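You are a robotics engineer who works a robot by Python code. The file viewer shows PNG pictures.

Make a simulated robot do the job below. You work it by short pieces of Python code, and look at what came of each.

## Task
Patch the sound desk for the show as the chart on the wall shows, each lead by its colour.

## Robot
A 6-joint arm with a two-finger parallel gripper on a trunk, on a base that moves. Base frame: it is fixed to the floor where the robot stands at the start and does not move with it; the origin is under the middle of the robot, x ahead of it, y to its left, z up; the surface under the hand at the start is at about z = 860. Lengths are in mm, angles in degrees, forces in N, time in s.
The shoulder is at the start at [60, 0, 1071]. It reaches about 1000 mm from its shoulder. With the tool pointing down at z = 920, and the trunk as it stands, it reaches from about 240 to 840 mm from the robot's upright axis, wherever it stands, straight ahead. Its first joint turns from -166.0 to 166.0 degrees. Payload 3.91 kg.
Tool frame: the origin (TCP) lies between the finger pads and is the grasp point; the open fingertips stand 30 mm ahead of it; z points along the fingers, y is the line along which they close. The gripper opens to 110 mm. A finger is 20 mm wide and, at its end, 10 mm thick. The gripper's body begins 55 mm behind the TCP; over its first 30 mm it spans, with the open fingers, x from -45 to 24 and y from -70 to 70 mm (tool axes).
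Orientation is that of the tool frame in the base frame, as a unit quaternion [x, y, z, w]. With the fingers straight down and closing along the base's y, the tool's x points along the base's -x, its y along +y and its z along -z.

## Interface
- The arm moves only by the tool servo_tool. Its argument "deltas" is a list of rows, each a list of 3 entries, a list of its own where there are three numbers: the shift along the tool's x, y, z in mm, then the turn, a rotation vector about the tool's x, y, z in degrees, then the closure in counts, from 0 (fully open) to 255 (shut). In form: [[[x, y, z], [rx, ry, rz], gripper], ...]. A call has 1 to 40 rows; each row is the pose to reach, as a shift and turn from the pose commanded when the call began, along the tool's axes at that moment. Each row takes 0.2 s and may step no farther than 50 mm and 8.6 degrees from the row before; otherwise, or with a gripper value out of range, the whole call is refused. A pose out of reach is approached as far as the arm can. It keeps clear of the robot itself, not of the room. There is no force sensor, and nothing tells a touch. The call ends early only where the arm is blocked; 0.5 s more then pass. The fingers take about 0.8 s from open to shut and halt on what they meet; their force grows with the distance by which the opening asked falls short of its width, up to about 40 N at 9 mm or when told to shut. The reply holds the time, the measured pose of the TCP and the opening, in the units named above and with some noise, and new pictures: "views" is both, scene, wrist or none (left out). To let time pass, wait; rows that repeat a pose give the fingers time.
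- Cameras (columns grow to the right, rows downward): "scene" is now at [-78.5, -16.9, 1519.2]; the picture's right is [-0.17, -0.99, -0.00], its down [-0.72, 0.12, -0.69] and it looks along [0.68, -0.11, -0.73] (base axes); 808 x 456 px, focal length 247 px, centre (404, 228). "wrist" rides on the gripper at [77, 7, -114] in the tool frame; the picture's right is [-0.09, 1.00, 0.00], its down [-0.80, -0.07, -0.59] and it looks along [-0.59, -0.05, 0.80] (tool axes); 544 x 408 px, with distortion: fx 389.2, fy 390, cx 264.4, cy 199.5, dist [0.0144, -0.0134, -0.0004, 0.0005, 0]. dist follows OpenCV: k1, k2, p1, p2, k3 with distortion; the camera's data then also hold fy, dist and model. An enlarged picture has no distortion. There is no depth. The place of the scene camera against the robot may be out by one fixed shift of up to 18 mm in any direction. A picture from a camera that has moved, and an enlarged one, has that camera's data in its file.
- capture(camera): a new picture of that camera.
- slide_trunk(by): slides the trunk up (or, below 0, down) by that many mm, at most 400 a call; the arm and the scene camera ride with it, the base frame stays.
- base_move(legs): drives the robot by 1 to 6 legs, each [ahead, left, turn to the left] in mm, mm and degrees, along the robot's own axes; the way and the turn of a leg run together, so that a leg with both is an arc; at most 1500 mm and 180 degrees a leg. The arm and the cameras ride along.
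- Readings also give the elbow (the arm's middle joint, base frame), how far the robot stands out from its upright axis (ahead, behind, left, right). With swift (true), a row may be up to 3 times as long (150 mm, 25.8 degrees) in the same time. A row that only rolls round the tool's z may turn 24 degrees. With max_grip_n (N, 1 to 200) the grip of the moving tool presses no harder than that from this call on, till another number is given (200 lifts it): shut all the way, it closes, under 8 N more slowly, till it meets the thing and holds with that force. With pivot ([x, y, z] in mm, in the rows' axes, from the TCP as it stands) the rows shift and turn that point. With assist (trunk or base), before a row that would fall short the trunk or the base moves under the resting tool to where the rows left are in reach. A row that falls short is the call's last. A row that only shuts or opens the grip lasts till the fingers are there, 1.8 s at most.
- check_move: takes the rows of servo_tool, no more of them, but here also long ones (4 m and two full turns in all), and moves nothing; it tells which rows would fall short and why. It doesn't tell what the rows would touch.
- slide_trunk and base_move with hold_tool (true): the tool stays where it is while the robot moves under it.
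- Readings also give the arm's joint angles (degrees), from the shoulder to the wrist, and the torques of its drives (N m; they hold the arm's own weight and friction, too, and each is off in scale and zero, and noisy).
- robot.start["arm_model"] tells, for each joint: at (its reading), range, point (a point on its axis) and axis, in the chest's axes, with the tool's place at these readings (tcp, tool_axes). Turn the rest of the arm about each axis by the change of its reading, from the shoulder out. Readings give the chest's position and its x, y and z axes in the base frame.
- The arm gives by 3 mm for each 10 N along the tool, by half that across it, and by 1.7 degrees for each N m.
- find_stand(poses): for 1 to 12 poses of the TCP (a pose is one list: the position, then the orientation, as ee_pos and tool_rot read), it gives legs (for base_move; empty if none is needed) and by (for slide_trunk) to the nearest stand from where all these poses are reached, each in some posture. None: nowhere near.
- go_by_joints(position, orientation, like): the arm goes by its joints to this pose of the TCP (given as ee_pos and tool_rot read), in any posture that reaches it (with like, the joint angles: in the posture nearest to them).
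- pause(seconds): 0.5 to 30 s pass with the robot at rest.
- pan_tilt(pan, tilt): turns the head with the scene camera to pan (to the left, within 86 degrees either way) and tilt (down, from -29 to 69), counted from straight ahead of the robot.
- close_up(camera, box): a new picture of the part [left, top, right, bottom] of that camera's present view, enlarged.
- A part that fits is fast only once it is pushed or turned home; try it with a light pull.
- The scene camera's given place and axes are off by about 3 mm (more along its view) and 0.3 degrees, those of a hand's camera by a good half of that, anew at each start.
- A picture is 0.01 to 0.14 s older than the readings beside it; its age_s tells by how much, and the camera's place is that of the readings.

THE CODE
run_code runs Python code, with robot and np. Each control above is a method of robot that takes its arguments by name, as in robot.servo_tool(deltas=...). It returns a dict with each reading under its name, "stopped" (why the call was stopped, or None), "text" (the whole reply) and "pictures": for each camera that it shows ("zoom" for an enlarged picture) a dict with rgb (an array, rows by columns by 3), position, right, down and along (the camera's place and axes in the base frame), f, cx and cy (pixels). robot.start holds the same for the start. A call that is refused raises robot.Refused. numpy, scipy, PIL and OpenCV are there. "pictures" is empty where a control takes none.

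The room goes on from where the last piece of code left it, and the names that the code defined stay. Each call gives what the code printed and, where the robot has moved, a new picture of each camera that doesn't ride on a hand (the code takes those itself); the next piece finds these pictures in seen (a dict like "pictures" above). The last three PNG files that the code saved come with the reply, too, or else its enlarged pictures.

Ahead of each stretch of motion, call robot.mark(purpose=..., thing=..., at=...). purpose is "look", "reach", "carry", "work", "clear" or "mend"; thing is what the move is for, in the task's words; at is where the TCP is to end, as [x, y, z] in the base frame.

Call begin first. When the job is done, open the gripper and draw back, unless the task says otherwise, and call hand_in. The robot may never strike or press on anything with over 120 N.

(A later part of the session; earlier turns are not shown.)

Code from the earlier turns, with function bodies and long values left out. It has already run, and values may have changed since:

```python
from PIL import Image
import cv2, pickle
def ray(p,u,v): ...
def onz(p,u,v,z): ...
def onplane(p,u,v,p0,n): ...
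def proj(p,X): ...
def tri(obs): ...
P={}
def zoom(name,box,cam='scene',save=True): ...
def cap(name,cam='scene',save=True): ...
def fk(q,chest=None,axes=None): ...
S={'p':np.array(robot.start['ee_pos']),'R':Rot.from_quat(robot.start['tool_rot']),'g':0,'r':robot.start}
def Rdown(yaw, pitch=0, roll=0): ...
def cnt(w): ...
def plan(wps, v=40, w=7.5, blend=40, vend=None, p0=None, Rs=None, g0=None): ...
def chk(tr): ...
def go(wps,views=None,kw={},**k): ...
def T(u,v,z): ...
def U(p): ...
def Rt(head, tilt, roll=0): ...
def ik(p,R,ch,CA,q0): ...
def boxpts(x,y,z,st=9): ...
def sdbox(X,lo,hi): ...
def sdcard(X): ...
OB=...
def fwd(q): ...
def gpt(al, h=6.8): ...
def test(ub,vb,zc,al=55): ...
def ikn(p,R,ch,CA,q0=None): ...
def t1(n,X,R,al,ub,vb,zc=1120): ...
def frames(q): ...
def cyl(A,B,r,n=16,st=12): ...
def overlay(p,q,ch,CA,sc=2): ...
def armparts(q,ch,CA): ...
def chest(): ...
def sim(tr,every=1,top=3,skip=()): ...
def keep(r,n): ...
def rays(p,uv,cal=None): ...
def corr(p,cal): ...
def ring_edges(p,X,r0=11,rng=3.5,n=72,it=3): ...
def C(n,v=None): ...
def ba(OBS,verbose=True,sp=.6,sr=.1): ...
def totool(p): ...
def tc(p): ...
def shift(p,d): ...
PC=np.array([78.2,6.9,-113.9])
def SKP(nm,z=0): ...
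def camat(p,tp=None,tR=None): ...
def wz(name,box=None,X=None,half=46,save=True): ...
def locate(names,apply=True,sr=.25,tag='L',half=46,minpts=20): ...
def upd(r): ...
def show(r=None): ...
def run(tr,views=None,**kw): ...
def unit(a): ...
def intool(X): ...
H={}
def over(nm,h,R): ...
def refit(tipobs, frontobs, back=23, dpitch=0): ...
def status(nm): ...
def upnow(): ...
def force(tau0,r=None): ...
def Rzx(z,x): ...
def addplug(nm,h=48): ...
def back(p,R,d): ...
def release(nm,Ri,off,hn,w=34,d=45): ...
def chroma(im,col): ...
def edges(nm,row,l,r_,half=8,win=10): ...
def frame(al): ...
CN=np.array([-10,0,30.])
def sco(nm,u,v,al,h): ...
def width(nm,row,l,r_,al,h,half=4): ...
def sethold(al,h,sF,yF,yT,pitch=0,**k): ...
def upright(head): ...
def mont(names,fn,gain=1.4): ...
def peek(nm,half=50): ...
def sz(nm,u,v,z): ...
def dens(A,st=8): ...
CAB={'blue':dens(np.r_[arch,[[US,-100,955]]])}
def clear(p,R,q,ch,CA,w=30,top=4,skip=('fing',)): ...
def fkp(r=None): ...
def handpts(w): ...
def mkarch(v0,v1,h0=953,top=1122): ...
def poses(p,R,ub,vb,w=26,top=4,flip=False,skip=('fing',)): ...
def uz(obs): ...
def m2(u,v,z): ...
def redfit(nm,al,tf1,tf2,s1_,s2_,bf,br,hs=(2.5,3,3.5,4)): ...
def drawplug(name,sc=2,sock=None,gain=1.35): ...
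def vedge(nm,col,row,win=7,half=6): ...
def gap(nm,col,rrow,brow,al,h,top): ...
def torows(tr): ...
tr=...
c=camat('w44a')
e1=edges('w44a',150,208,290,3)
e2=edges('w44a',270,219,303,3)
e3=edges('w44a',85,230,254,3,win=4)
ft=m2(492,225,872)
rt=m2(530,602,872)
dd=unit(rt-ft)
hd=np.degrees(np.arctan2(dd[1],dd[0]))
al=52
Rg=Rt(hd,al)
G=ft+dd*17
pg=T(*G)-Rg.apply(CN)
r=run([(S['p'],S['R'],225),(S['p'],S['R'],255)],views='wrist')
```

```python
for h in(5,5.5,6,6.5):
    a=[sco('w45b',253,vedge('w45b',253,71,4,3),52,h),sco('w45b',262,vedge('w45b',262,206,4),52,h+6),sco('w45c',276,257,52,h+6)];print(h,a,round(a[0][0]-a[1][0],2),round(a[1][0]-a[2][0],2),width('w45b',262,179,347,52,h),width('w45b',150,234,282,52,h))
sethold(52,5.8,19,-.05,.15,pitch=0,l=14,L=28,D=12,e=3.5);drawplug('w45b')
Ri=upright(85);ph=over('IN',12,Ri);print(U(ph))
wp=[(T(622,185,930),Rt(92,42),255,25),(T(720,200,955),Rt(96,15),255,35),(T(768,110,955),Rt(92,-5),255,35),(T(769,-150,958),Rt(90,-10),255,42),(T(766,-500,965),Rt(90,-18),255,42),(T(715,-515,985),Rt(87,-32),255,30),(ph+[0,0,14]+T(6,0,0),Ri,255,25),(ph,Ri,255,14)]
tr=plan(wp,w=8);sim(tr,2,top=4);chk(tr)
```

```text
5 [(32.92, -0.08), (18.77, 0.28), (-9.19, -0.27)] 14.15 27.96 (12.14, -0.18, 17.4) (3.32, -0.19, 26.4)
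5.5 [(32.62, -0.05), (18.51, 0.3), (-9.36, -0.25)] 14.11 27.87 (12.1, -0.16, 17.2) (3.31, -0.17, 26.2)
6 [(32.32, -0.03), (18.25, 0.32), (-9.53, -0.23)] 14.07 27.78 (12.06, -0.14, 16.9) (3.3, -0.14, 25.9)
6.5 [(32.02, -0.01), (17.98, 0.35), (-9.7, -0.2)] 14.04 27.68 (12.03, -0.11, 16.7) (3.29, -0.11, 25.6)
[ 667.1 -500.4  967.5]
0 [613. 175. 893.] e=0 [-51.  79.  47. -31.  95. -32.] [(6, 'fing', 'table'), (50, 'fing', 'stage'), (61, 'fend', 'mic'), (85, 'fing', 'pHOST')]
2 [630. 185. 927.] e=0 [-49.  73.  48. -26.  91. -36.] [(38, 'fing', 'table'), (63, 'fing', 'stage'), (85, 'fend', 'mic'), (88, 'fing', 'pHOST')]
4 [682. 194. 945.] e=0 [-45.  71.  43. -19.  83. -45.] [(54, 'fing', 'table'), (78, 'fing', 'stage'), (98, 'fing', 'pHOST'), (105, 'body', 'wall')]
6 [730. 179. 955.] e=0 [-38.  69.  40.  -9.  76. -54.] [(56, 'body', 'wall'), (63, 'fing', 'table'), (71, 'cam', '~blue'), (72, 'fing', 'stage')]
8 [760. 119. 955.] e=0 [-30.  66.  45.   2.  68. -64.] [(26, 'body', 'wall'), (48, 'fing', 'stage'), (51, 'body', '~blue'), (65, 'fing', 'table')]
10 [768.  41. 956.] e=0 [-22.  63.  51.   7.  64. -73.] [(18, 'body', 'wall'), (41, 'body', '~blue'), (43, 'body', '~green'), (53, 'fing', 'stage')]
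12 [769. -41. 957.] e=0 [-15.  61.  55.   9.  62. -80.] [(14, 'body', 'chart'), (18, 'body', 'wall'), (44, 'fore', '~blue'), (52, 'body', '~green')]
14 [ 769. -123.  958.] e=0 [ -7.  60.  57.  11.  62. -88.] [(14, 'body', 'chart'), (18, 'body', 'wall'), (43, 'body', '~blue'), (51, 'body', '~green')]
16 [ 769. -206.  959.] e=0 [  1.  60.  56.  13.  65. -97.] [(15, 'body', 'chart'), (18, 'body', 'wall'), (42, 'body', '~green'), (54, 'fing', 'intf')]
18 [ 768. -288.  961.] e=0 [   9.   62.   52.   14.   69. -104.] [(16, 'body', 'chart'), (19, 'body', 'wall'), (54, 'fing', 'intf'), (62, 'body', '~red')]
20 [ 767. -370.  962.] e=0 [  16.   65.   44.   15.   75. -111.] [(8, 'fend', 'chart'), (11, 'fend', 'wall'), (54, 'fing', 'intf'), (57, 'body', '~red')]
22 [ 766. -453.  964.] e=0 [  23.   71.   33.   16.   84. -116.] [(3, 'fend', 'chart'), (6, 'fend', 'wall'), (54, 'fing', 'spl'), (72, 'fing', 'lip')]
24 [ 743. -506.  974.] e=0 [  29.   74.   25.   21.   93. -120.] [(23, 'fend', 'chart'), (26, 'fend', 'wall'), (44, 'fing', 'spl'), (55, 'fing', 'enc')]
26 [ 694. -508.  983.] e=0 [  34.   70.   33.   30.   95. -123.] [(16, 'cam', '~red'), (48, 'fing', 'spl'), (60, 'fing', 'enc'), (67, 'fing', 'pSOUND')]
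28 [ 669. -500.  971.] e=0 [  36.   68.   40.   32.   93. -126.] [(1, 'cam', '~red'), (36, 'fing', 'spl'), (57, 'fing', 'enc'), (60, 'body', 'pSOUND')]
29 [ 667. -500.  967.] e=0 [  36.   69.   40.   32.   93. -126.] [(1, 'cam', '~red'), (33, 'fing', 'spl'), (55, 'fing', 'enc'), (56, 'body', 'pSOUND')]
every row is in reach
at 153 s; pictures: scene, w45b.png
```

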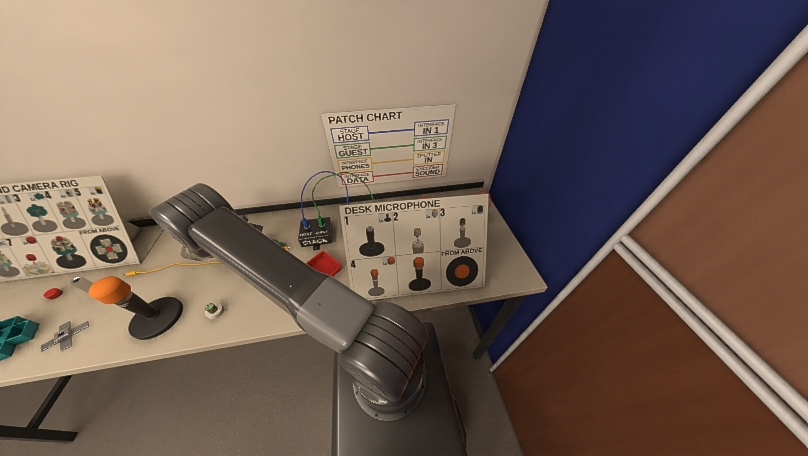

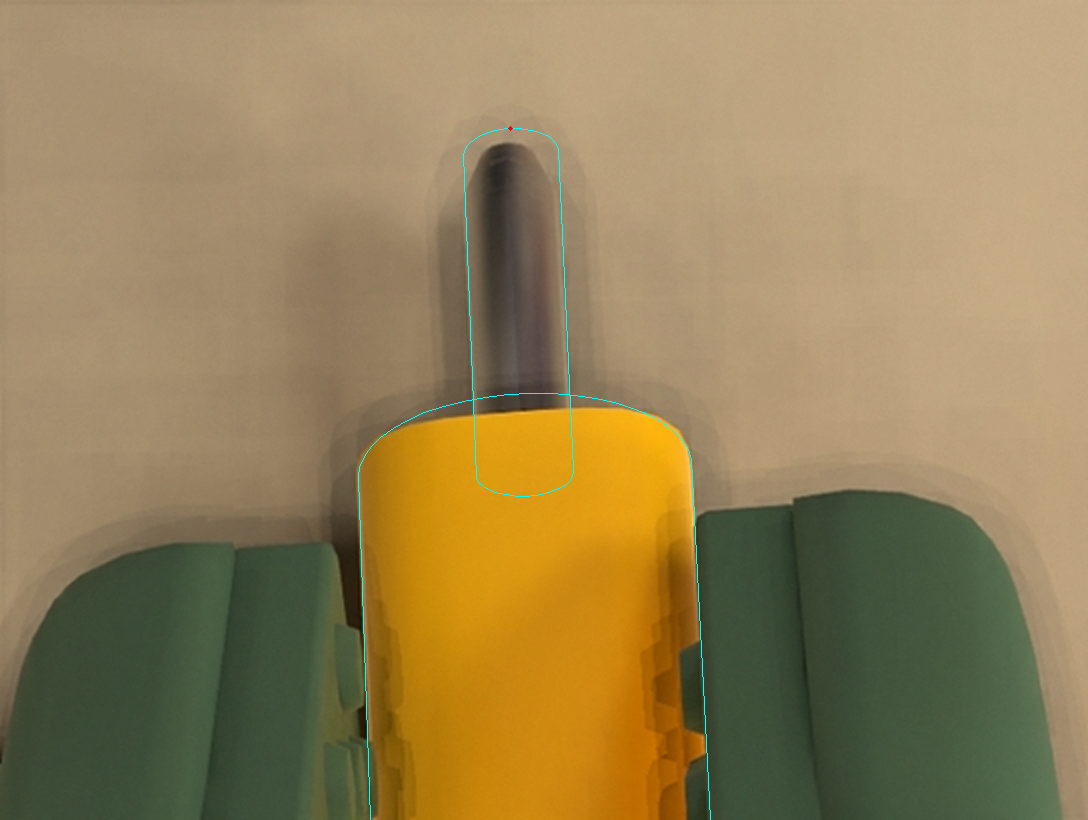

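```python
sethold(52,6,18.35,-.14,-.08,pitch=0.2)
Ri=upright(98);ph=over('IN',12,Ri)
wp=[(T(622,185,930),Rt(92,42),255,25),(T(720,200,955),Rt(96,15),255,35),(T(768,110,955),Rt(92,-5),255,35),(T(768,-150,958),Rt(90,-10),255,42),(T(764,-310,962),Rt(88,-14),255,42),(T(742,-460,975),Rt(88,-24),255,40),(T(700,-500,985),Rt(95,-35),255,30),(ph+[0,0,12]+T(5,0,0),Ri,255,25),(ph,Ri,255,14)]
tr=plan(wp,w=8);sim(tr[14:],1,top=4);chk(tr);print(poses(over('IN',-14,Ri),Ri,64,-167,top=6))
```

```text
0 [ 768. -131.  958.] e=0 [ -6.  60.  57.  11.  62. -89.] [(16, 'body', 'chart'), (19, 'body', 'wall'), (44, 'body', '~blue'), (47, 'body', '~green')]
1 [ 767. -172.  959.] e=0 [ -2.  60.  57.  12.  63. -93.] [(16, 'body', 'chart'), (20, 'body', 'wall'), (41, 'body', '~green'), (53, 'fing', 'intf')]
2 [ 766. -214.  960.] e=0 [  2.  60.  56.  13.  65. -97.] [(17, 'body', 'chart'), (20, 'body', 'wall'), (40, 'body', '~green'), (52, 'fing', 'intf')]
3 [ 765. -256.  961.] e=0 [   6.   61.   54.   14.   67. -101.] [(18, 'body', 'chart'), (21, 'body', 'wall'), (52, 'fing', 'intf'), (58, 'body', '~green')]
4 [ 764. -297.  962.] e=0 [  10.   62.   52.   15.   69. -104.] [(20, 'body', 'chart'), (23, 'body', 'wall'), (51, 'fing', 'intf'), (55, 'body', '~red')]
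5 [ 760. -337.  964.] e=0 [  14.   63.   49.   16.   72. -108.] [(19, 'fend', 'chart'), (22, 'fend', 'wall'), (46, 'body', '~red'), (49, 'fing', 'intf')]
6 [ 754. -377.  968.] e=0 [  18.   64.   46.   18.   76. -112.] [(20, 'fend', 'chart'), (23, 'fend', 'wall'), (47, 'fing', 'intf'), (51, 'body', '~red')]
7 [ 749. -416.  971.] e=0 [  22.   66.   41.   20.   81. -115.] [(22, 'fend', 'chart'), (25, 'fend', 'wall'), (45, 'fing', 'spl'), (53, 'fing', 'intf')]
8 [ 739. -451.  975.] e=0 [  26.   68.   36.   22.   86. -118.] [(27, 'fend', 'chart'), (30, 'fend', 'wall'), (43, 'fing', 'spl'), (60, 'cam', '~red')]
9 [ 723. -477.  979.] e=0 [  29.   70.   32.   25.   93. -123.] [(37, 'fend', 'chart'), (39, 'cam', '~red'), (40, 'fend', 'wall'), (43, 'fing', 'spl')]
10 [ 702. -493.  982.] e=0 [  32.   72.   30.   27.   99. -127.] [(26, 'cam', '~red'), (46, 'fing', 'spl'), (53, 'fend', 'wall'), (55, 'fend', 'chart')]
11 [ 683. -500.  977.] e=0 [  34.   72.   30.   28.  102. -131.] [(13, 'cam', '~red'), (42, 'fing', 'spl'), (59, 'fore', 'card'), (61, 'fing', 'enc')]
12 [ 674. -500.  970.] e=0 [  34.   72.   32.   28.  102. -133.] [(3, 'cam', '~red'), (35, 'fing', 'spl'), (55, 'fore', 'card'), (56, 'fing', 'enc')]
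13 [ 672. -500.  967.] e=0 [  34.   73.   32.   28.  102. -133.] [(-1, 'cam', '~red'), (32, 'fing', 'spl'), (53, 'fore', 'card'), (54, 'fing', 'enc')]
every row is in reach
(array([  35.,   75.,   31.,   28.,  101., -134.]), [(4, 'cam', '~red'), (31, 'body', 'pSOUND'), (34, 'fore', 'card'), (53, 'cam', 'enc'), (69, 'wr6', 'rwall'), (71, 'fend', 'wall')])
at 153 s; pictures: scene
```

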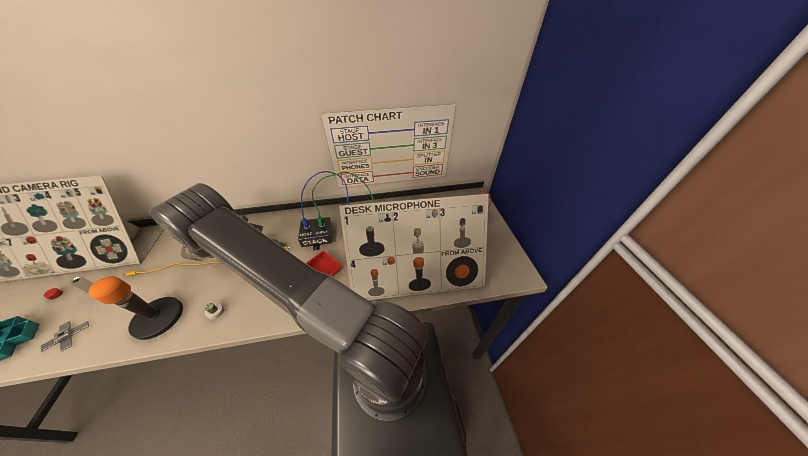

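```python
tr=plan(wp[:3]+[(T(768,-170,958),Rt(90,-10),255,42)],w=8)
robot.mark(purpose='carry',thing='yellow lead to SPLITTER IN',at=list(ph))
r=run(tr,views='both');keep(r,'46');zoom('s46a',[190,180,370,280])
```

```text
t 156.5 est [ 768. -170.  958.] read-est [-4.5 -1.2  0.2] [-0.3  0.2  0.1] grip 10.6 stopped None 
 q [-3.1, 59.2, 0.0, 58.1, 10.9, 62.7, -92.3] tau [0.84, -28.8, -1.87, -7.78, -0.81, 0.08, 0.04] chest z 1118.5
at 157 s; pictures: scene, w46.png, s46a.png
```

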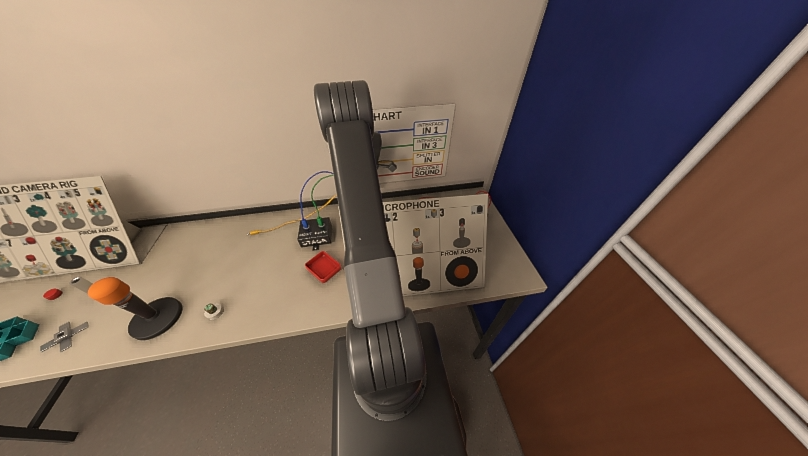

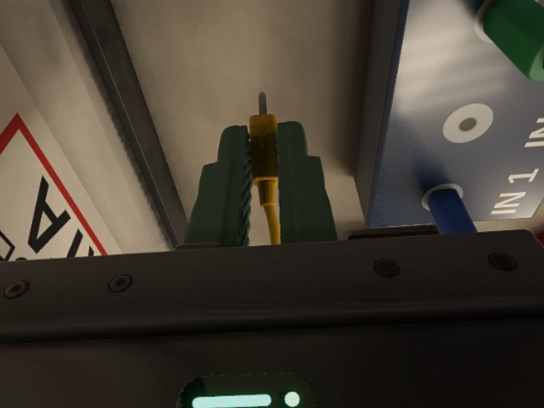

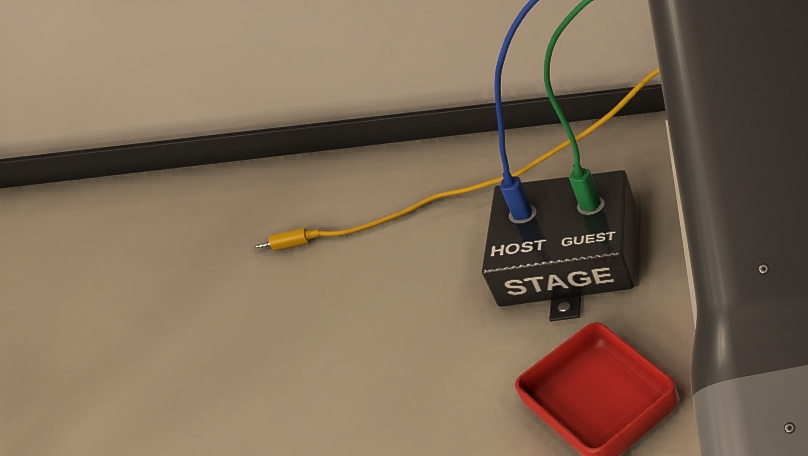

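```python
print('yellowL',sz('s46a',255,246,866),sz('s46a',306,236,866),[sz('s46a',u,v,862) for u,v in[(350,230),(440,196),(490,183)]])
S['p']=S['p']+T(-3.5,-1,0);locate(['IN2'],sr=.15);print(U(S['p']))
Ri=upright(98);ph=over('IN',12,Ri)
tr=plan([(T(767,-310,962),Rt(88,-14),255,42),(T(746,-460,975),Rt(88,-24),255,40),(T(702,-500,985),Rt(95,-35),255,30),(ph+[0,0,12]+T(5,0,0),Ri,255,25),(ph,Ri,255,14)],w=8);sim(tr,2,top=2)
r=run(tr,views='both');keep(r,'47');tau0=r['joint torques']
locate(['IN'],half=50,sr=.15);status('IN')
wz('w47a',[215,40,315,115]);drawplug('w47a',sock='IN',gain=1.6);wz('w47b',[219,80,310,148],save=False);mont(['w45b','w47b'],'m.png',1.8)
```

```text
yellowL [709.6 299.2 866. ] [714.3 259.2 866. ] [array([719.2, 225.9, 862. ]), array([748.5, 155.2, 862. ]), array([757.7, 113.3, 862. ])]
  IN2 seen at [-0.51, -0.18] r 11.14 n 72
locate d [-0.41  1.47 -1.44] rot [-0.12 -0.03 -0.01] sd [0.18 0.32 0.43 0.13 0.13 0.15] rms mm 0.046
[ 764.1 -169.5  956.6]
0 [ 764. -180.  957.] e=0 [ -2.  60.  58.  12.  63. -94.] [(19, 'body', 'chart'), (23, 'body', 'wall')]
2 [ 766. -247.  960.] e=0 [   5.   61.   55.   13.   66. -100.] [(18, 'body', 'chart'), (21, 'body', 'wall')]
4 [ 764. -324.  963.] e=0 [  12.   63.   50.   16.   71. -106.] [(16, 'fend', 'chart'), (20, 'fend', 'wall')]
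6 [ 755. -397.  970.] e=0 [  20.   65.   43.   19.   79. -113.] [(18, 'fend', 'chart'), (22, 'fend', 'wall')]
8 [ 738. -462.  977.] e=0 [  27.   69.   34.   23.   89. -119.] [(27, 'fend', 'chart'), (30, 'fend', 'wall')]
10 [ 699. -496.  982.] e=0 [  32.   72.   30.   27.  100. -128.] [(25, 'cam', '~red'), (47, 'fing', 'spl')]
12 [ 673. -500.  970.] e=0 [  34.   72.   32.   28.  102. -133.] [(2, 'cam', '~red'), (35, 'fing', 'spl')]
13 [ 672. -500.  967.] e=0 [  34.   72.   32.   28.  102. -133.] [(-1, 'cam', '~red'), (32, 'fing', 'spl')]
t 160.4 est [ 672.1 -500.3  966.8] read-est [ 0.3 -0.8  1.9] [-0.1 -0.3 -0.4] grip 10.6 stopped None 
 q [34.0, 71.4, 0.0, 33.7, 28.1, 100.8, -133.3] tau [0.22, -32.31, -1.99, -7.98, -0.27, 0.43, 0.03] chest z 1117.6
  IN seen at [-0.78, -2.03] r 11.0 n 72
locate d [0.65 1.72 0.36] rot [-0.12 -0.16 -0.  ] sd [0.14 0.26 0.25 0.11 0.11 0.15] rms mm 0.046
tip - socket [ 0.79  1.61 12.31] lean deg [ 0.16 -0.12] F [ 6.03 -0.14 40.77] d [61.84  0.43 78.58]
at 160 s; pictures: scene, w47.png, w47a.png, m.png
```

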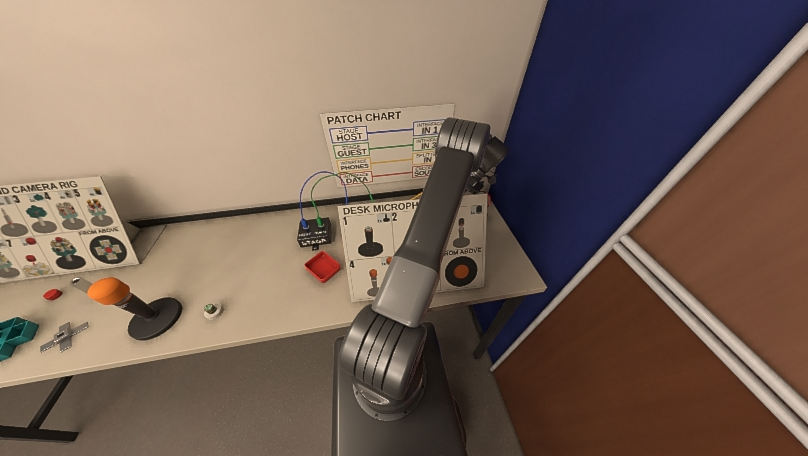

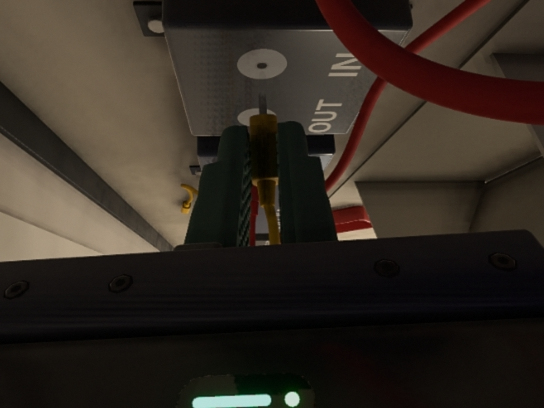

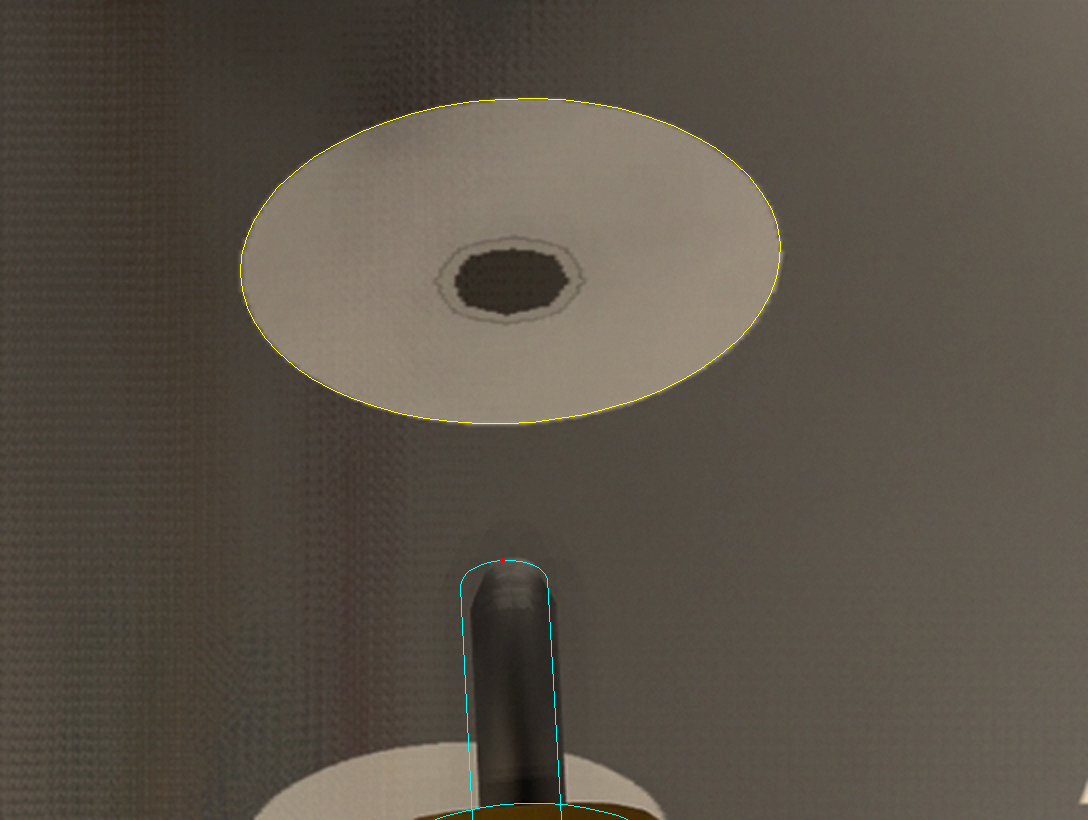

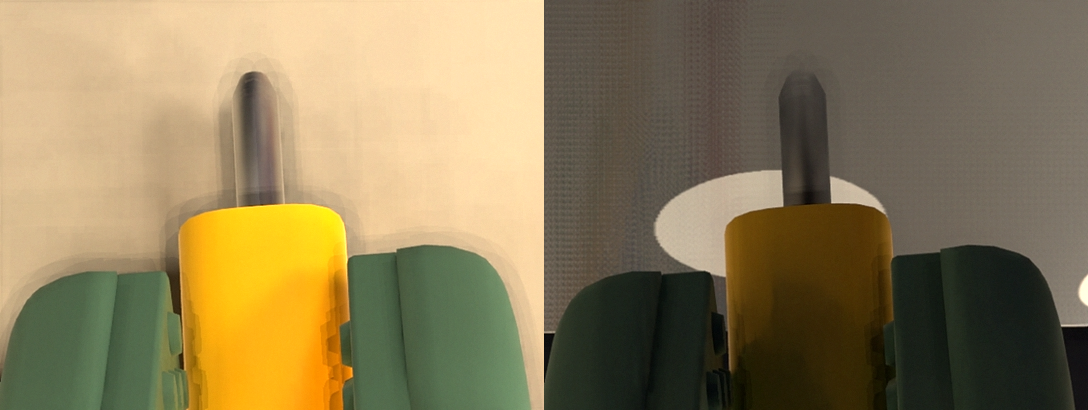

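```python
sethold(52,5.9,18.4,.03,.3,pitch=0.2);status('IN');Ri=upnow();off=np.zeros(3)
robot.mark(purpose='work',thing='yellow plug into SPLITTER IN',at=list(over('IN',-H['l'],Ri)))
r=run([(over('IN',h,Ri),Ri,255) for h in(8,4.5,2,0,-2,-4.5)]);force(tau0);peek('IN');drawplug('LIN',sock='IN',gain=1.8)
```

```text
tip - socket [ 0.4   1.65 12.26] lean deg [-0.69 -0.24] F [ 5.98  0.03 40.87] d [61.83  1.93 78.57]
t 162.1 est [ 671.7 -500.5  950.3] read-est [-0.7 -0.5  1.7] [ 0.3  0.2 -0.3] grip 10.6 stopped None 
 q [34.2, 72.8, 0.0, 33.6, 28.4, 99.8, -134.3] tau [-0.43, -30.82, -2.0, -7.79, -0.06, 0.25, 0.01] chest z 1117.6
force on hand (u,v,z) [-0.72 -0.83  1.53] res [ 0.03  0.56 -0.11  0.01  0.02 -0.01]
  IN seen at [0.12, -2.03] r 10.86 n 70
locate d [0.07 0.04 1.13] rot [ 0.02  0.02 -0.  ] sd [0.14 0.31 0.26 0.13 0.13 0.25] rms mm 0.044
tip - socket [ 0.05  0.06 -3.37] lean deg [-0.02  0.02] F [ 5.98  0.03 40.87] d [61.83  1.93 78.57]
at 162 s; pictures: scene, LIN.png
```

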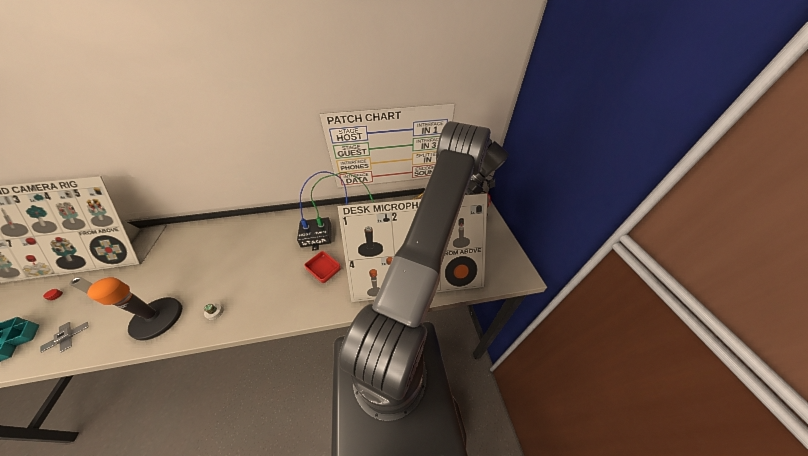

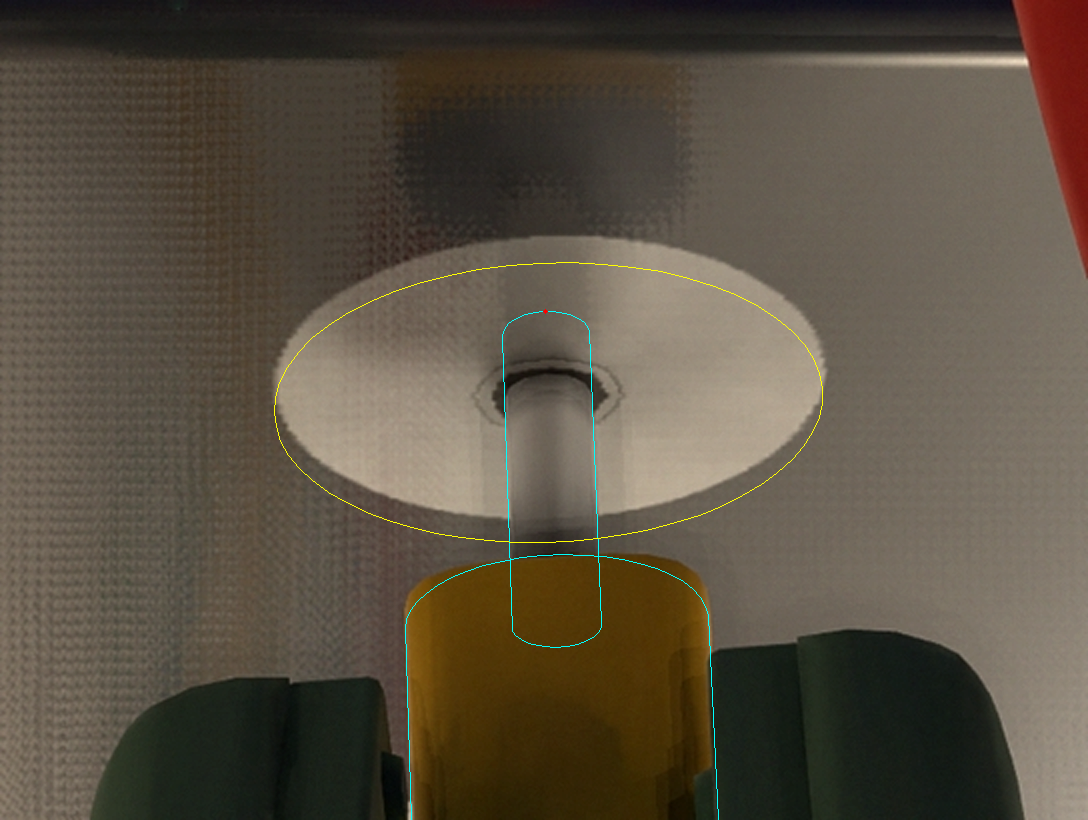

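```python
import inspect
print(S,H,off)
print(status('IN'))
```

```text
{'p': array([ 606.2, -578.1,  950.3]), 'R': Rotation.from_matrix(array([[ 0. , -1. ,  0. ],
                            [-0.8, -0. ,  0.6],
                            [-0.6, -0. , -0.8]])), 'g': 255, 'r': {'stopped': None, 'text': "t: 162.1\nee_pos: [605.5, -578.5, 952.0]\ntool_rot: [0.674, -0.661, -0.229, -0.237]\ngrip_width: 10.6\njoint angles: [34.2, 72.8, 0.0, 33.6, 28.4, 99.8, -134.3]\njoint torques: [-0.43, -30.82, -2.0, -7.79, -0.06, 0.25, 0.01]\nelbow: [400.4, -448.7, 1294.3]\njoints allow a turn about the tool's z of: [300.0, -30.0]\ntrunk travel left (down, up): [-534.0, 6.0]\nrobot x, y, heading: [43.0, -173.8, -7.2]\nstands out: [710.0, 280.0, 280.0, 514.0]\nchest position: [45.2, -180.4, 1117.6]\nchest axes: [[0.9919, -0.1269, -0.0015], [0.1269, 0.9919, 0.0016], [0.0013, -0.0018, 1.0]]\nhead pan, tilt: [-9.6, 46.7]", 't': 162.1, 'ee_pos': [605.5, -578.5, 952.0], 'tool_rot': [0.674, -0.661, -0.229, -0.237], 'grip_width': 10.6, 'joint angles': [34.2, 72.8, 0.0, 33.6, 28.4, 99.8, -134.3], 'joint torques': [-0.43, -30.82, -2.0, -7.79, -0.06, 0.25, 0.01], 'elbow': [400.4, -448.7, 1294.3], "joints allow a turn about the tool's z of": [300.0, -30.0], 'trunk travel left (down, up)': [-534.0, 6.0], 'robot x, y, heading': [43.0, -173.8, -7.2], 'stands out': [710.0, 280.0, 280.0, 514.0], 'chest position': [45.2, -180.4, 1117.6], 'chest axes': [[0.9919, -0.1269, -0.0015], [0.1269, 0.9919, 0.0016], [0.0013, -0.0018, 1.0]], 'head pan, tilt': [-9.6, 46.7], 'pictures': {}}, 'mp': array([ 605.5, -578.5,  952. ]), 'mR': Rotation.from_matrix(array([[ 0. , -1. ,  0. ],
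                            [-0.8, -0. ,  0.6],
                            [-0.6, -0. , -0.8]]))} {'F': array([ 6. ,  0. , 40.9]), 'd': array([0.6, 0. , 0.8]), 'L': 28, 'D': 12, 'l': 14, 'e': 3.5} [0. 0. 0.]
tip - socket [ 0.   0.  -4.5] lean deg [0. 0.] F [ 5.98  0.03 40.87] d [61.83  1.93 78.57]
None
at 162 s; pictures: none, as the robot has not moved
```

```python
robot.mark(purpose='work',thing='yellow plug into SPLITTER IN',at=list(over('IN',-21.5,Ri)))
r=run([(over('IN',h,Ri)+off,Ri,255) for h in(-8,-11,-14,-17,-19.5,-21.5,-21.5)],views='wrist');keep(r,'y1p')
force(tau0)
wz('y1pz',[215,70,315,145])
```

```text
t 163.6 est [ 671.7 -500.5  933.3] read-est [ 0.5 -2.1  8.5] [ 0.9  0.2 -0.1] grip 10.5 stopped None 
 q [34.4, 74.3, 0.0, 32.4, 28.8, 100.0, -134.7] tau [1.13, -21.61, -1.89, -5.1, -1.29, -1.7, -0.04] chest z 1119.2
force on hand (u,v,z) [-1.15  1.74 16.71] res [ 0.32  0.73 -0.08  0.05  0.02 -0.05]
at 164 s; pictures: scene, wy1p.png, y1pz.png
```

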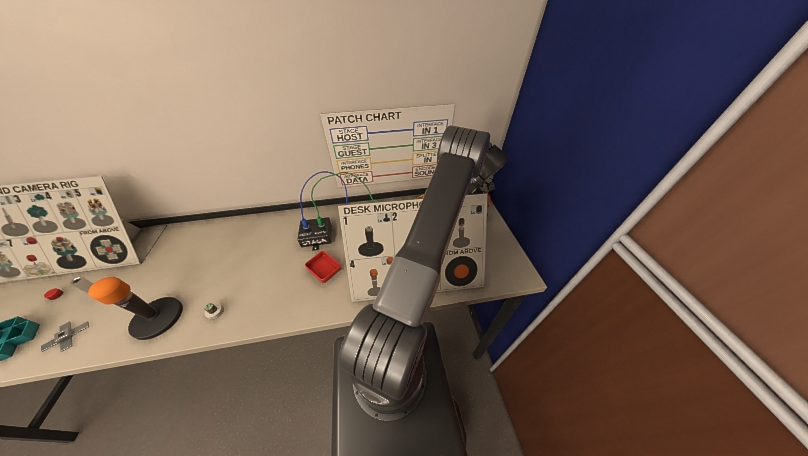

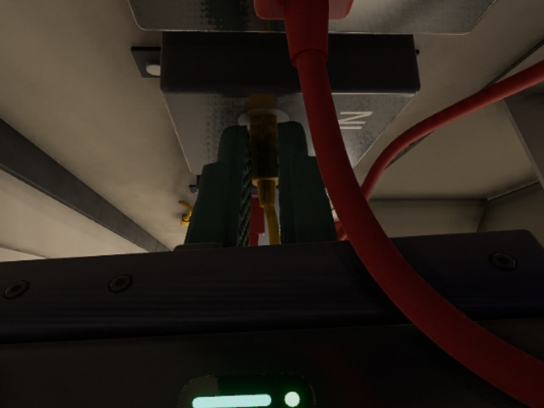

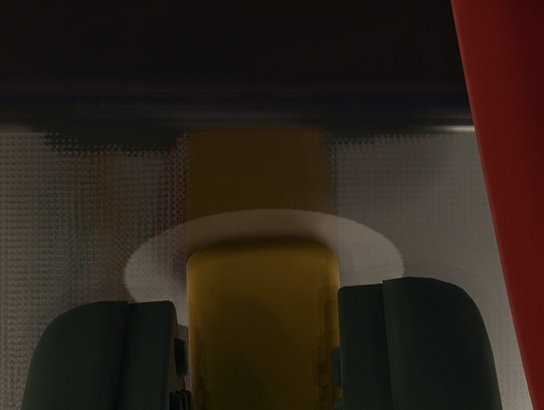

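```python
gap('y1pz',265,209,240,52,5.9,6)
mont(['y1pz'],'m.png',2)
```

```text
y1pz 208.4 235.2 ring s 18.23 body s 18.71 gap -0.48
at 164 s; pictures: m.png
```

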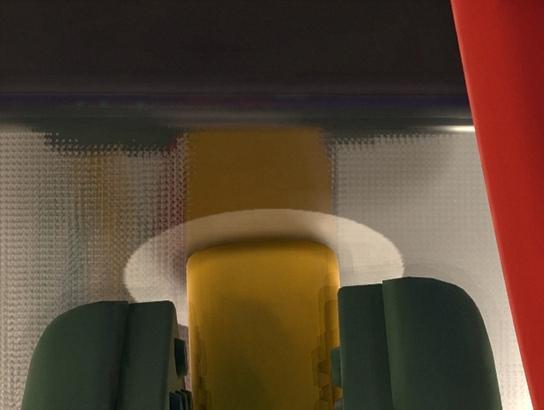

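```python
r=run([(over('IN',h,Ri)+off,Ri,255) for h in(-17,-13.5,-11.7,-11.7)],views='wrist');keep(r,'y1q')
force(tau0)
wz('y1qz',[215,70,315,145]);mont(['y1pz','y1qz'],'m.png',2)
```

```text
t 164.5 est [ 671.7 -500.5  943.1] read-est [ 0.5 -1.6 -1. ] [ 0.3  0.2 -0.3] grip 10.5 stopped None 
 q [34.2, 73.5, 0.0, 33.8, 28.3, 98.9, -134.7] tau [-0.64, -36.11, -1.9, -8.71, 0.11, 0.81, -0.04] chest z 1117.6
force on hand (u,v,z) [-0.46 -0.74 -4.18] res [-0.32 -1.21  0.19 -0.06 -0.04 -0.06]
at 165 s; pictures: scene, wy1q.png, y1qz.png, m.png
```

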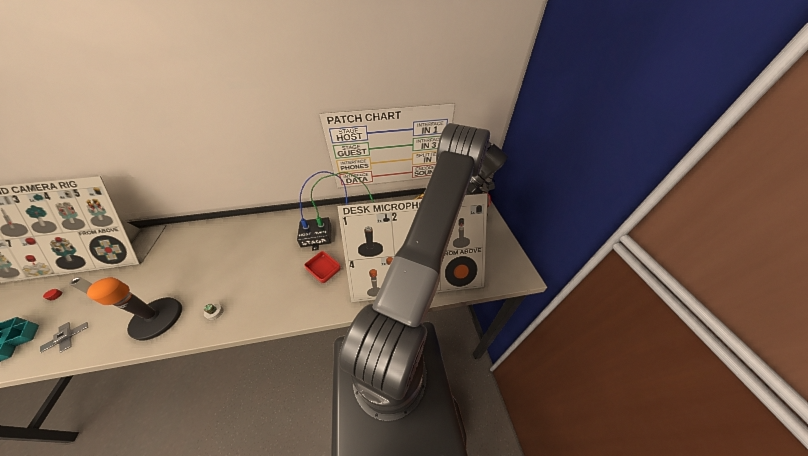

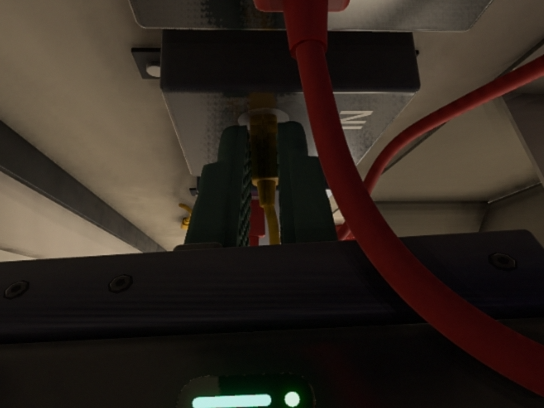

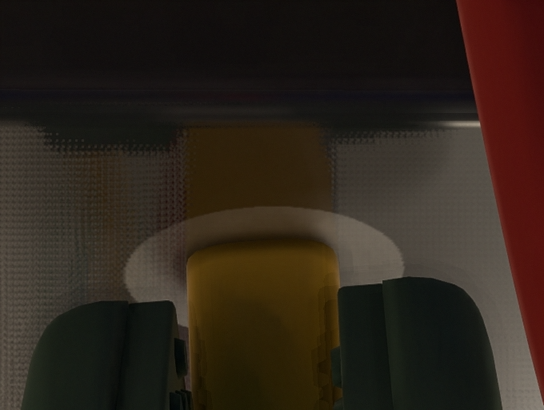

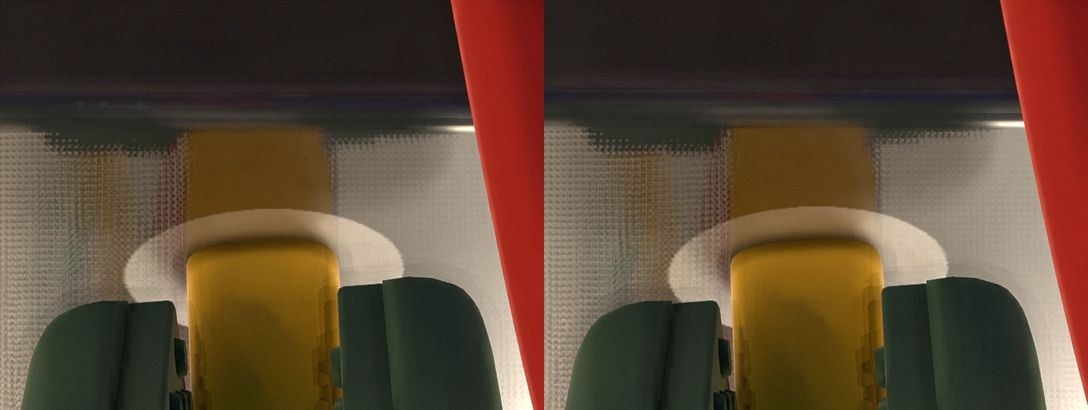

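```python
pn=over('IN',-15,Ri);pb=back(pn,Ri,22)+[0,0,45];w=28
robot.mark(purpose='clear',thing='yellow plug in SPLITTER IN',at=list(pb))
r=run([(pn,Ri,255),(pn,Ri,cnt(w)),(pn,Ri,cnt(w))]+plan([(pb,Ri,cnt(w),25)],p0=pn,Rs=Ri,g0=cnt(w)),views='wrist');keep(r,'relIN')
addplug('IN',38)
print(OB);print(CAB)
mont(['wrelIN'],'m.png',2.5)
```

```text
t 166.7 est [ 673.3 -514.  1002.1] read-est [-0.2 -1.1  1.3] [ 0.3  0.2 -0.3] grip 27.6 stopped None 
 q [35.0, 70.3, 0.0, 30.0, 28.6, 105.4, -132.1] tau [0.33, -32.57, -1.99, -8.58, -0.28, 0.52, 0.05] chest z 1117.9
{'table': ((297, -700, 830), (850, 1400, 860)), 'wall': ((842, -900, 0), (900, 1500, 2000)), 'lip': ((833, -720, 860), (850, 1400, 888)), 'rwall': ((0, -850, 0), (900, -745, 2000)), 'stage': ((609, -20, 860), (709.5, 95, 905)), 'intf': ((609, -380, 860), (709.5, -70, 905)), 'spl': ((609, -505, 860), (709.5, -405, 905)), 'enc': ((609, -625, 860), (709.5, -535, 905)), 'tray': ((445, -58, 860), (560, 57, 886)), 'mic': ((350, 410, 860), (470, 540, 1060)), 'lcard': ((640, 640, 860), (850, 1100, 1140)), 'tube': ((525, 700, 860), (570, 745, 945)), 'caps': ((380, 290, 860), (430, 340, 895)), 'pHOST': ((661.5, 57, 905.0), (677.5, 73, 953.0)), 'pIN1': ((661.5, -108, 905.0), (677.5, -92, 953.0)), 'pIN3': ((661.5, -208, 905.0), (677.5, -192, 953.0)), 'pGUEST': ((661.5, 2, 905.0), (677.5, 18, 953.0)), 'chart': ((838.5, -530, 938), (900, -55, 1250)), 'pDATA': ((661.5, -358, 905.0), (677.5, -342, 943.0)), 'pSOUND': ((661.5, -588, 905.0), (677.5, -572, 943.0)), 'tab': ((585, 27, 860), (610, 49, 866)), 'pIN': ((661.5, -488, 905.0), (677.5, -472, 943.0))}
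{'blue': array([[ 669.5,   64.4,  948.2],
       [ 669.5,   62.2,  959. ],
       [ 669.5,   60.1,  969.7],
       [ 669.5,   58. ,  980.4],
       [ 669.5,   55.8,  991.1],
       [ 669.5,   53.7, 1001.8],
       [ 669.5,   53.7, 1001.8],
       [ 669.5,   50.7, 1013.3],
       [ 669.5,   47.7, 1024.8],
       [ 669.5,   44.8, 1036.2],
       [ 669.5,   41.8, 1047.7],
       [ 669.5,   41.8, 1047.7],
       [ 669.5,   37.1, 1057.4],
       [ 669.5,   32.4, 1067. ],
       [ 669.5,   27.7, 1076.7],
       [ 669.5,   23. , 1086.4],
       [ 669.5,   23. , 1086.4],
       [ 669.5,   15.5, 1093.7],
       [ 669.5,    7.9, 1101. ],
       [ 669.5,    0.3, 1108.4],
       [ 669.5,   -7.2, 1115.7],
       [ 669.5,   -7.2, 1115.7],
       [ 669.5,  -18. , 1118.9],
       [ 669.5,  -28.8, 1122. ],
       [ 669.5,  -39.6, 1125.2],
       [ 669.5,  -50.4, 1128.3],
       [ 669.5,  -50.4, 1128.3],
       [ 669.5,  -61.7, 1123.7],
       [ 669.5,  -73. , 1119.1],
       [ 669.5,  -84.3, 1114.5],
       [ 669.5,  -84.3, 1114.5],
       [ 669.5,  -90.2, 1105.5],
       [ 669.5,  -96.1, 1096.4],
       [ 669.5, -101.9, 1087.4],
       [ 669.5, -101.9, 1087.4],
       [ 669.5, -102.8, 1076.1],
       [ 669.5, -103.6, 1064.9],
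       [ 669.5, -104.4, 1053.7],
       [ 669.5, -105.2, 1042.4],
       [ 669.5, -105.2, 1042.4],
       [ 669.5, -104.1, 1033.1],
       [ 669.5, -102.9, 1023.7],
       [ 669.5, -101.8, 1014.3],
       [ 669.5, -100.6, 1005. ],
       [ 669.5,  -99.5,  995.6],
       [ 669.5,  -98.3,  986.2],
       [ 669.5,  -98.3,  986.2],
       [ 669.5,  -99.2,  970.6],
       [ 669.5, -100. ,  955. ]]), 'green': array([[ 669.5,   10. ,  953. ],
       [ 669.5,   10. ,  963. ],
       [ 669.5,   10. ,  972.9],
       [ 669.5,   10. ,  982.9],
       [ 669.5,   10. ,  992.9],
       [ 669.5,   10. , 1002.8],
       [ 669.5,   10. , 1012.8],
       [ 669.5,   10. , 1022.8],
       [ 669.5,   10. , 1032.8],
       [ 669.5,   10. , 1032.8],
       [ 669.5,    9.1, 1044.4],
       [ 669.5,    9.1, 1044.4],
       [ 669.5,    6.4, 1055.8],
       [ 669.5,    6.4, 1055.8],
       [ 669.5,    2. , 1066.9],
       [ 669.5,    2. , 1066.9],
       [ 669.5,   -4.1, 1077.4],
       [ 669.5,   -4.1, 1077.4],
       [ 669.5,  -11.7, 1087.1],
       [ 669.5,  -11.7, 1087.1],
       [ 669.5,  -20.8, 1095.9],
       [ 669.5,  -20.8, 1095.9],
       [ 669.5,  -31.1, 1103.6],
       [ 669.5,  -31.1, 1103.6],
       [ 669.5,  -42.5, 1110. ],
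       [ 669.5,  -42.5, 1110. ],
       [ 669.5,  -54.8, 1115.2],
       [ 669.5,  -54.8, 1115.2],
       [ 669.5,  -67.8, 1119. ],
       [ 669.5,  -67.8, 1119. ],
       [ 669.5,  -81.3, 1121.2],
       [ 669.5,  -81.3, 1121.2],
       [ 669.5,  -95. , 1122. ],
       [ 669.5,  -95. , 1122. ],
       [ 669.5, -108.7, 1121.2],
       [ 669.5, -108.7, 1121.2],
       [ 669.5, -122.2, 1119. ],
       [ 669.5, -122.2, 1119. ],
       [ 669.5, -135.2, 1115.2],
       [ 669.5, -135.2, 1115.2],
       [ 669.5, -147.5, 1110. ],
       [ 669.5, -147.5, 1110. ],
       [ 669.5, -158.9, 1103.6],
       [ 669.5, -158.9, 1103.6],
       [ 669.5, -169.2, 1095.9],
       [ 669.5, -169.2, 1095.9],
       [ 669.5, -178.3, 1087.1],
       [ 669.5, -178.3, 1087.1],
       [ 669.5, -185.9, 1077.4],
       [ 669.5, -185.9, 1077.4],
       [ 669.5, -192. , 1066.9],
       [ 669.5, -192. , 1066.9],
       [ 669.5, -196.4, 1055.8],
       [ 669.5, -196.4, 1055.8],
       [ 669.5, -199.1, 1044.4],
       [ 669.5, -199.1, 1044.4],
       [ 669.5, -200. , 1032.8],
       [ 669.5, -200. , 1032.8],
       [ 669.5, -200. , 1022.8],
       [ 669.5, -200. , 1012.8],
       [ 669.5, -200. , 1002.8],
       [ 669.5, -200. ,  992.9],
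       [ 669.5, -200. ,  982.9],
       [ 669.5, -200. ,  972.9],
       [ 669.5, -200. ,  963. ],
       [ 669.5, -200. ,  953. ]]), 'red': array([[ 669.5, -350. ,  942. ],
       [ 668.4, -352.5,  952.8],
       [ 667.2, -355. ,  963.5],
       [ 666.1, -357.5,  974.2],
       [ 665. , -360. ,  985. ],
       [ 665. , -360. ,  985. ],
       [ 660. , -370. ,  988.8],
       [ 655. , -380. ,  992.5],
       [ 650. , -390. ,  996.2],
       [ 645. , -400. , 1000. ],
       [ 645. , -400. , 1000. ],
       [ 642.1, -408.6,  996.4],
       [ 639.3, -417.1,  992.9],
       [ 636.4, -425.7,  989.3],
       [ 633.6, -434.3,  985.7],
       [ 630.7, -442.9,  982.1],
       [ 627.9, -451.4,  978.6],
       [ 625. , -460. ,  975. ],
       [ 625. , -460. ,  975. ],
       [ 623.3, -468.9,  972.2],
       [ 621.7, -477.8,  969.4],
       [ 620. , -486.7,  966.7],
       [ 618.3, -495.6,  963.9],
       [ 616.7, -504.4,  961.1],
       [ 615. , -513.3,  958.3],
       [ 613.3, -522.2,  955.6],
       [ 611.7, -531.1,  952.8],
       [ 610. , -540. ,  950. ],
       [ 610. , -540. ,  950. ],
       [ 610. , -548.9,  950.6],
       [ 610. , -557.8,  951.1],
       [ 610. , -566.7,  951.7],
       [ 610. , -575.6,  952.2],
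       [ 610. , -584.4,  952.8],
       [ 610. , -593.3,  953.3],
       [ 610. , -602.2,  953.9],
       [ 610. , -611.1,  954.4],
       [ 610. , -620. ,  955. ],
       [ 610. , -620. ,  955. ],
       [ 615. , -628. ,  961. ],
       [ 620. , -636. ,  967. ],
       [ 625. , -644. ,  973. ],
       [ 630. , -652. ,  979. ],
       [ 635. , -660. ,  985. ],
       [ 635. , -660. ,  985. ],
       [ 641. , -652. ,  988. ],
       [ 647. , -644. ,  991. ],
       [ 653. , -636. ,  994. ],
       [ 659. , -628. ,  997. ],
       [ 665. , -620. , 1000. ],
       [ 665. , -620. , 1000. ],
       [ 666.1, -611.2,  992.5],
       [ 667.2, -602.5,  985. ],
       [ 668.4, -593.8,  977.5],
       [ 669.5, -585. ,  970. ],
       [ 669.5, -585. ,  970. ],
       [ 669.5, -582.5,  956. ],
       [ 669.5, -580. ,  942. ]])}
at 167 s; pictures: scene, wrelIN.png, m.png
```

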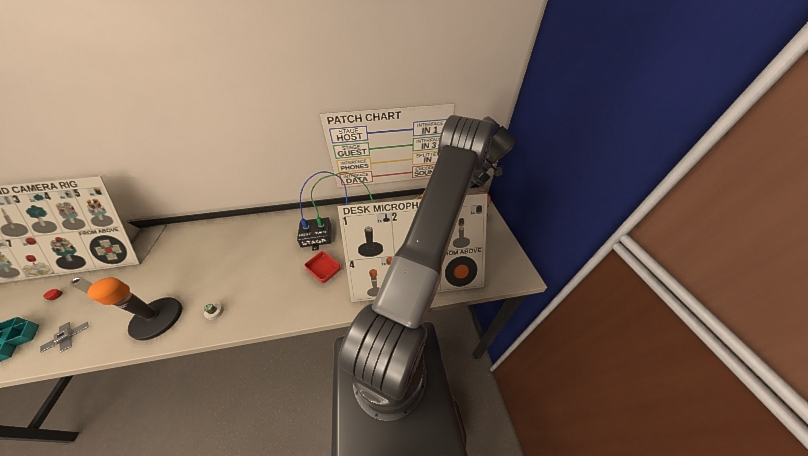

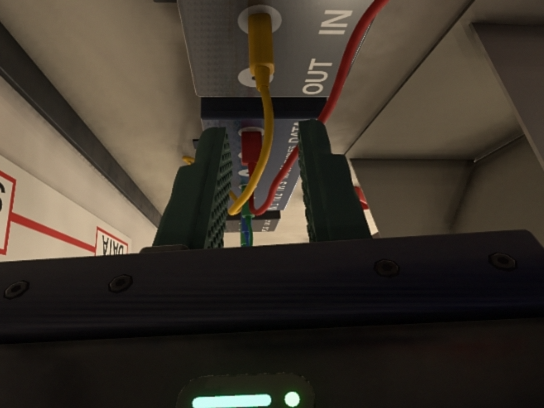

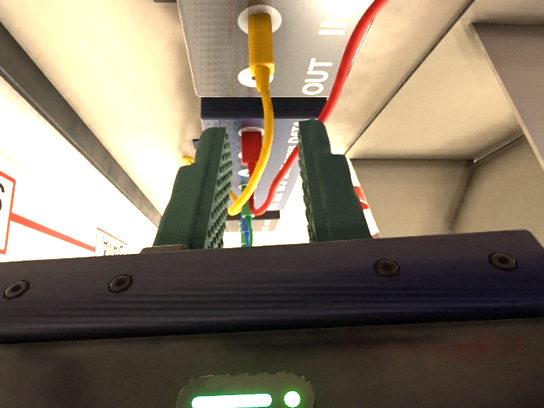

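```python
wz('a',[150,110,290,215]);wz('b',[165,135,225,180])
mont(['a','b','wy1q'],'m.png',1.8)
c=camat('wy1q');print(U(c['position']) if isinstance(c,dict) else c)
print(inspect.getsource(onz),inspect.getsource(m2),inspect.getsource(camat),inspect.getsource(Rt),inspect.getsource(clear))
```

```text
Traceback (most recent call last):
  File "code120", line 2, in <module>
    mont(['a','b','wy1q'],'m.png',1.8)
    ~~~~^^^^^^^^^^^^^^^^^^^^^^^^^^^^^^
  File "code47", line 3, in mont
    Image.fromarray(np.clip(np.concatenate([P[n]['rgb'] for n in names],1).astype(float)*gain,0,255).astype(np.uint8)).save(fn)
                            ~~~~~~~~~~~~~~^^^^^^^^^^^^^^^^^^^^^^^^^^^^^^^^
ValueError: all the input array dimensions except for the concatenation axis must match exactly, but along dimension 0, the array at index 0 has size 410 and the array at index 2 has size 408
at 167 s; pictures: a.png, b.png
```

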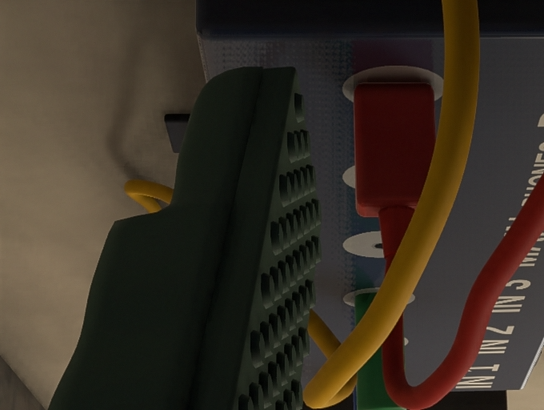

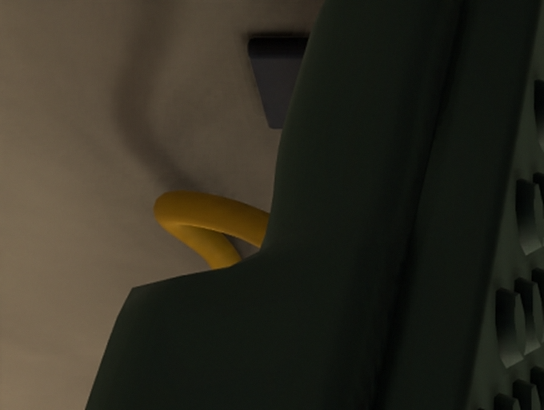

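```python
print([k for k in P][-30:])
im=Image.fromarray(P['wy1q']['rgb']).crop((160,180,220,240)).resize((600,600),Image.BICUBIC);Image.fromarray(np.clip(np.array(im)*2.,0,255).astype(np.uint8)).save('m.png')
```

```text
['w40a', 'w41p', 'w41q', 'w41', 'w42', 's42', 's42a', 's43a', 'w44', 's44', 'w44a', 'w45', 'w45a', 'w45b', 'w45c', 'w46', 's46', 's46a', 'w47', 's47', 'LIN', 'w47a', 'w47b', 'wy1p', 'y1pz', 'wy1q', 'y1qz', 'wrelIN', 'a', 'b']
at 167 s; pictures: m.png
```

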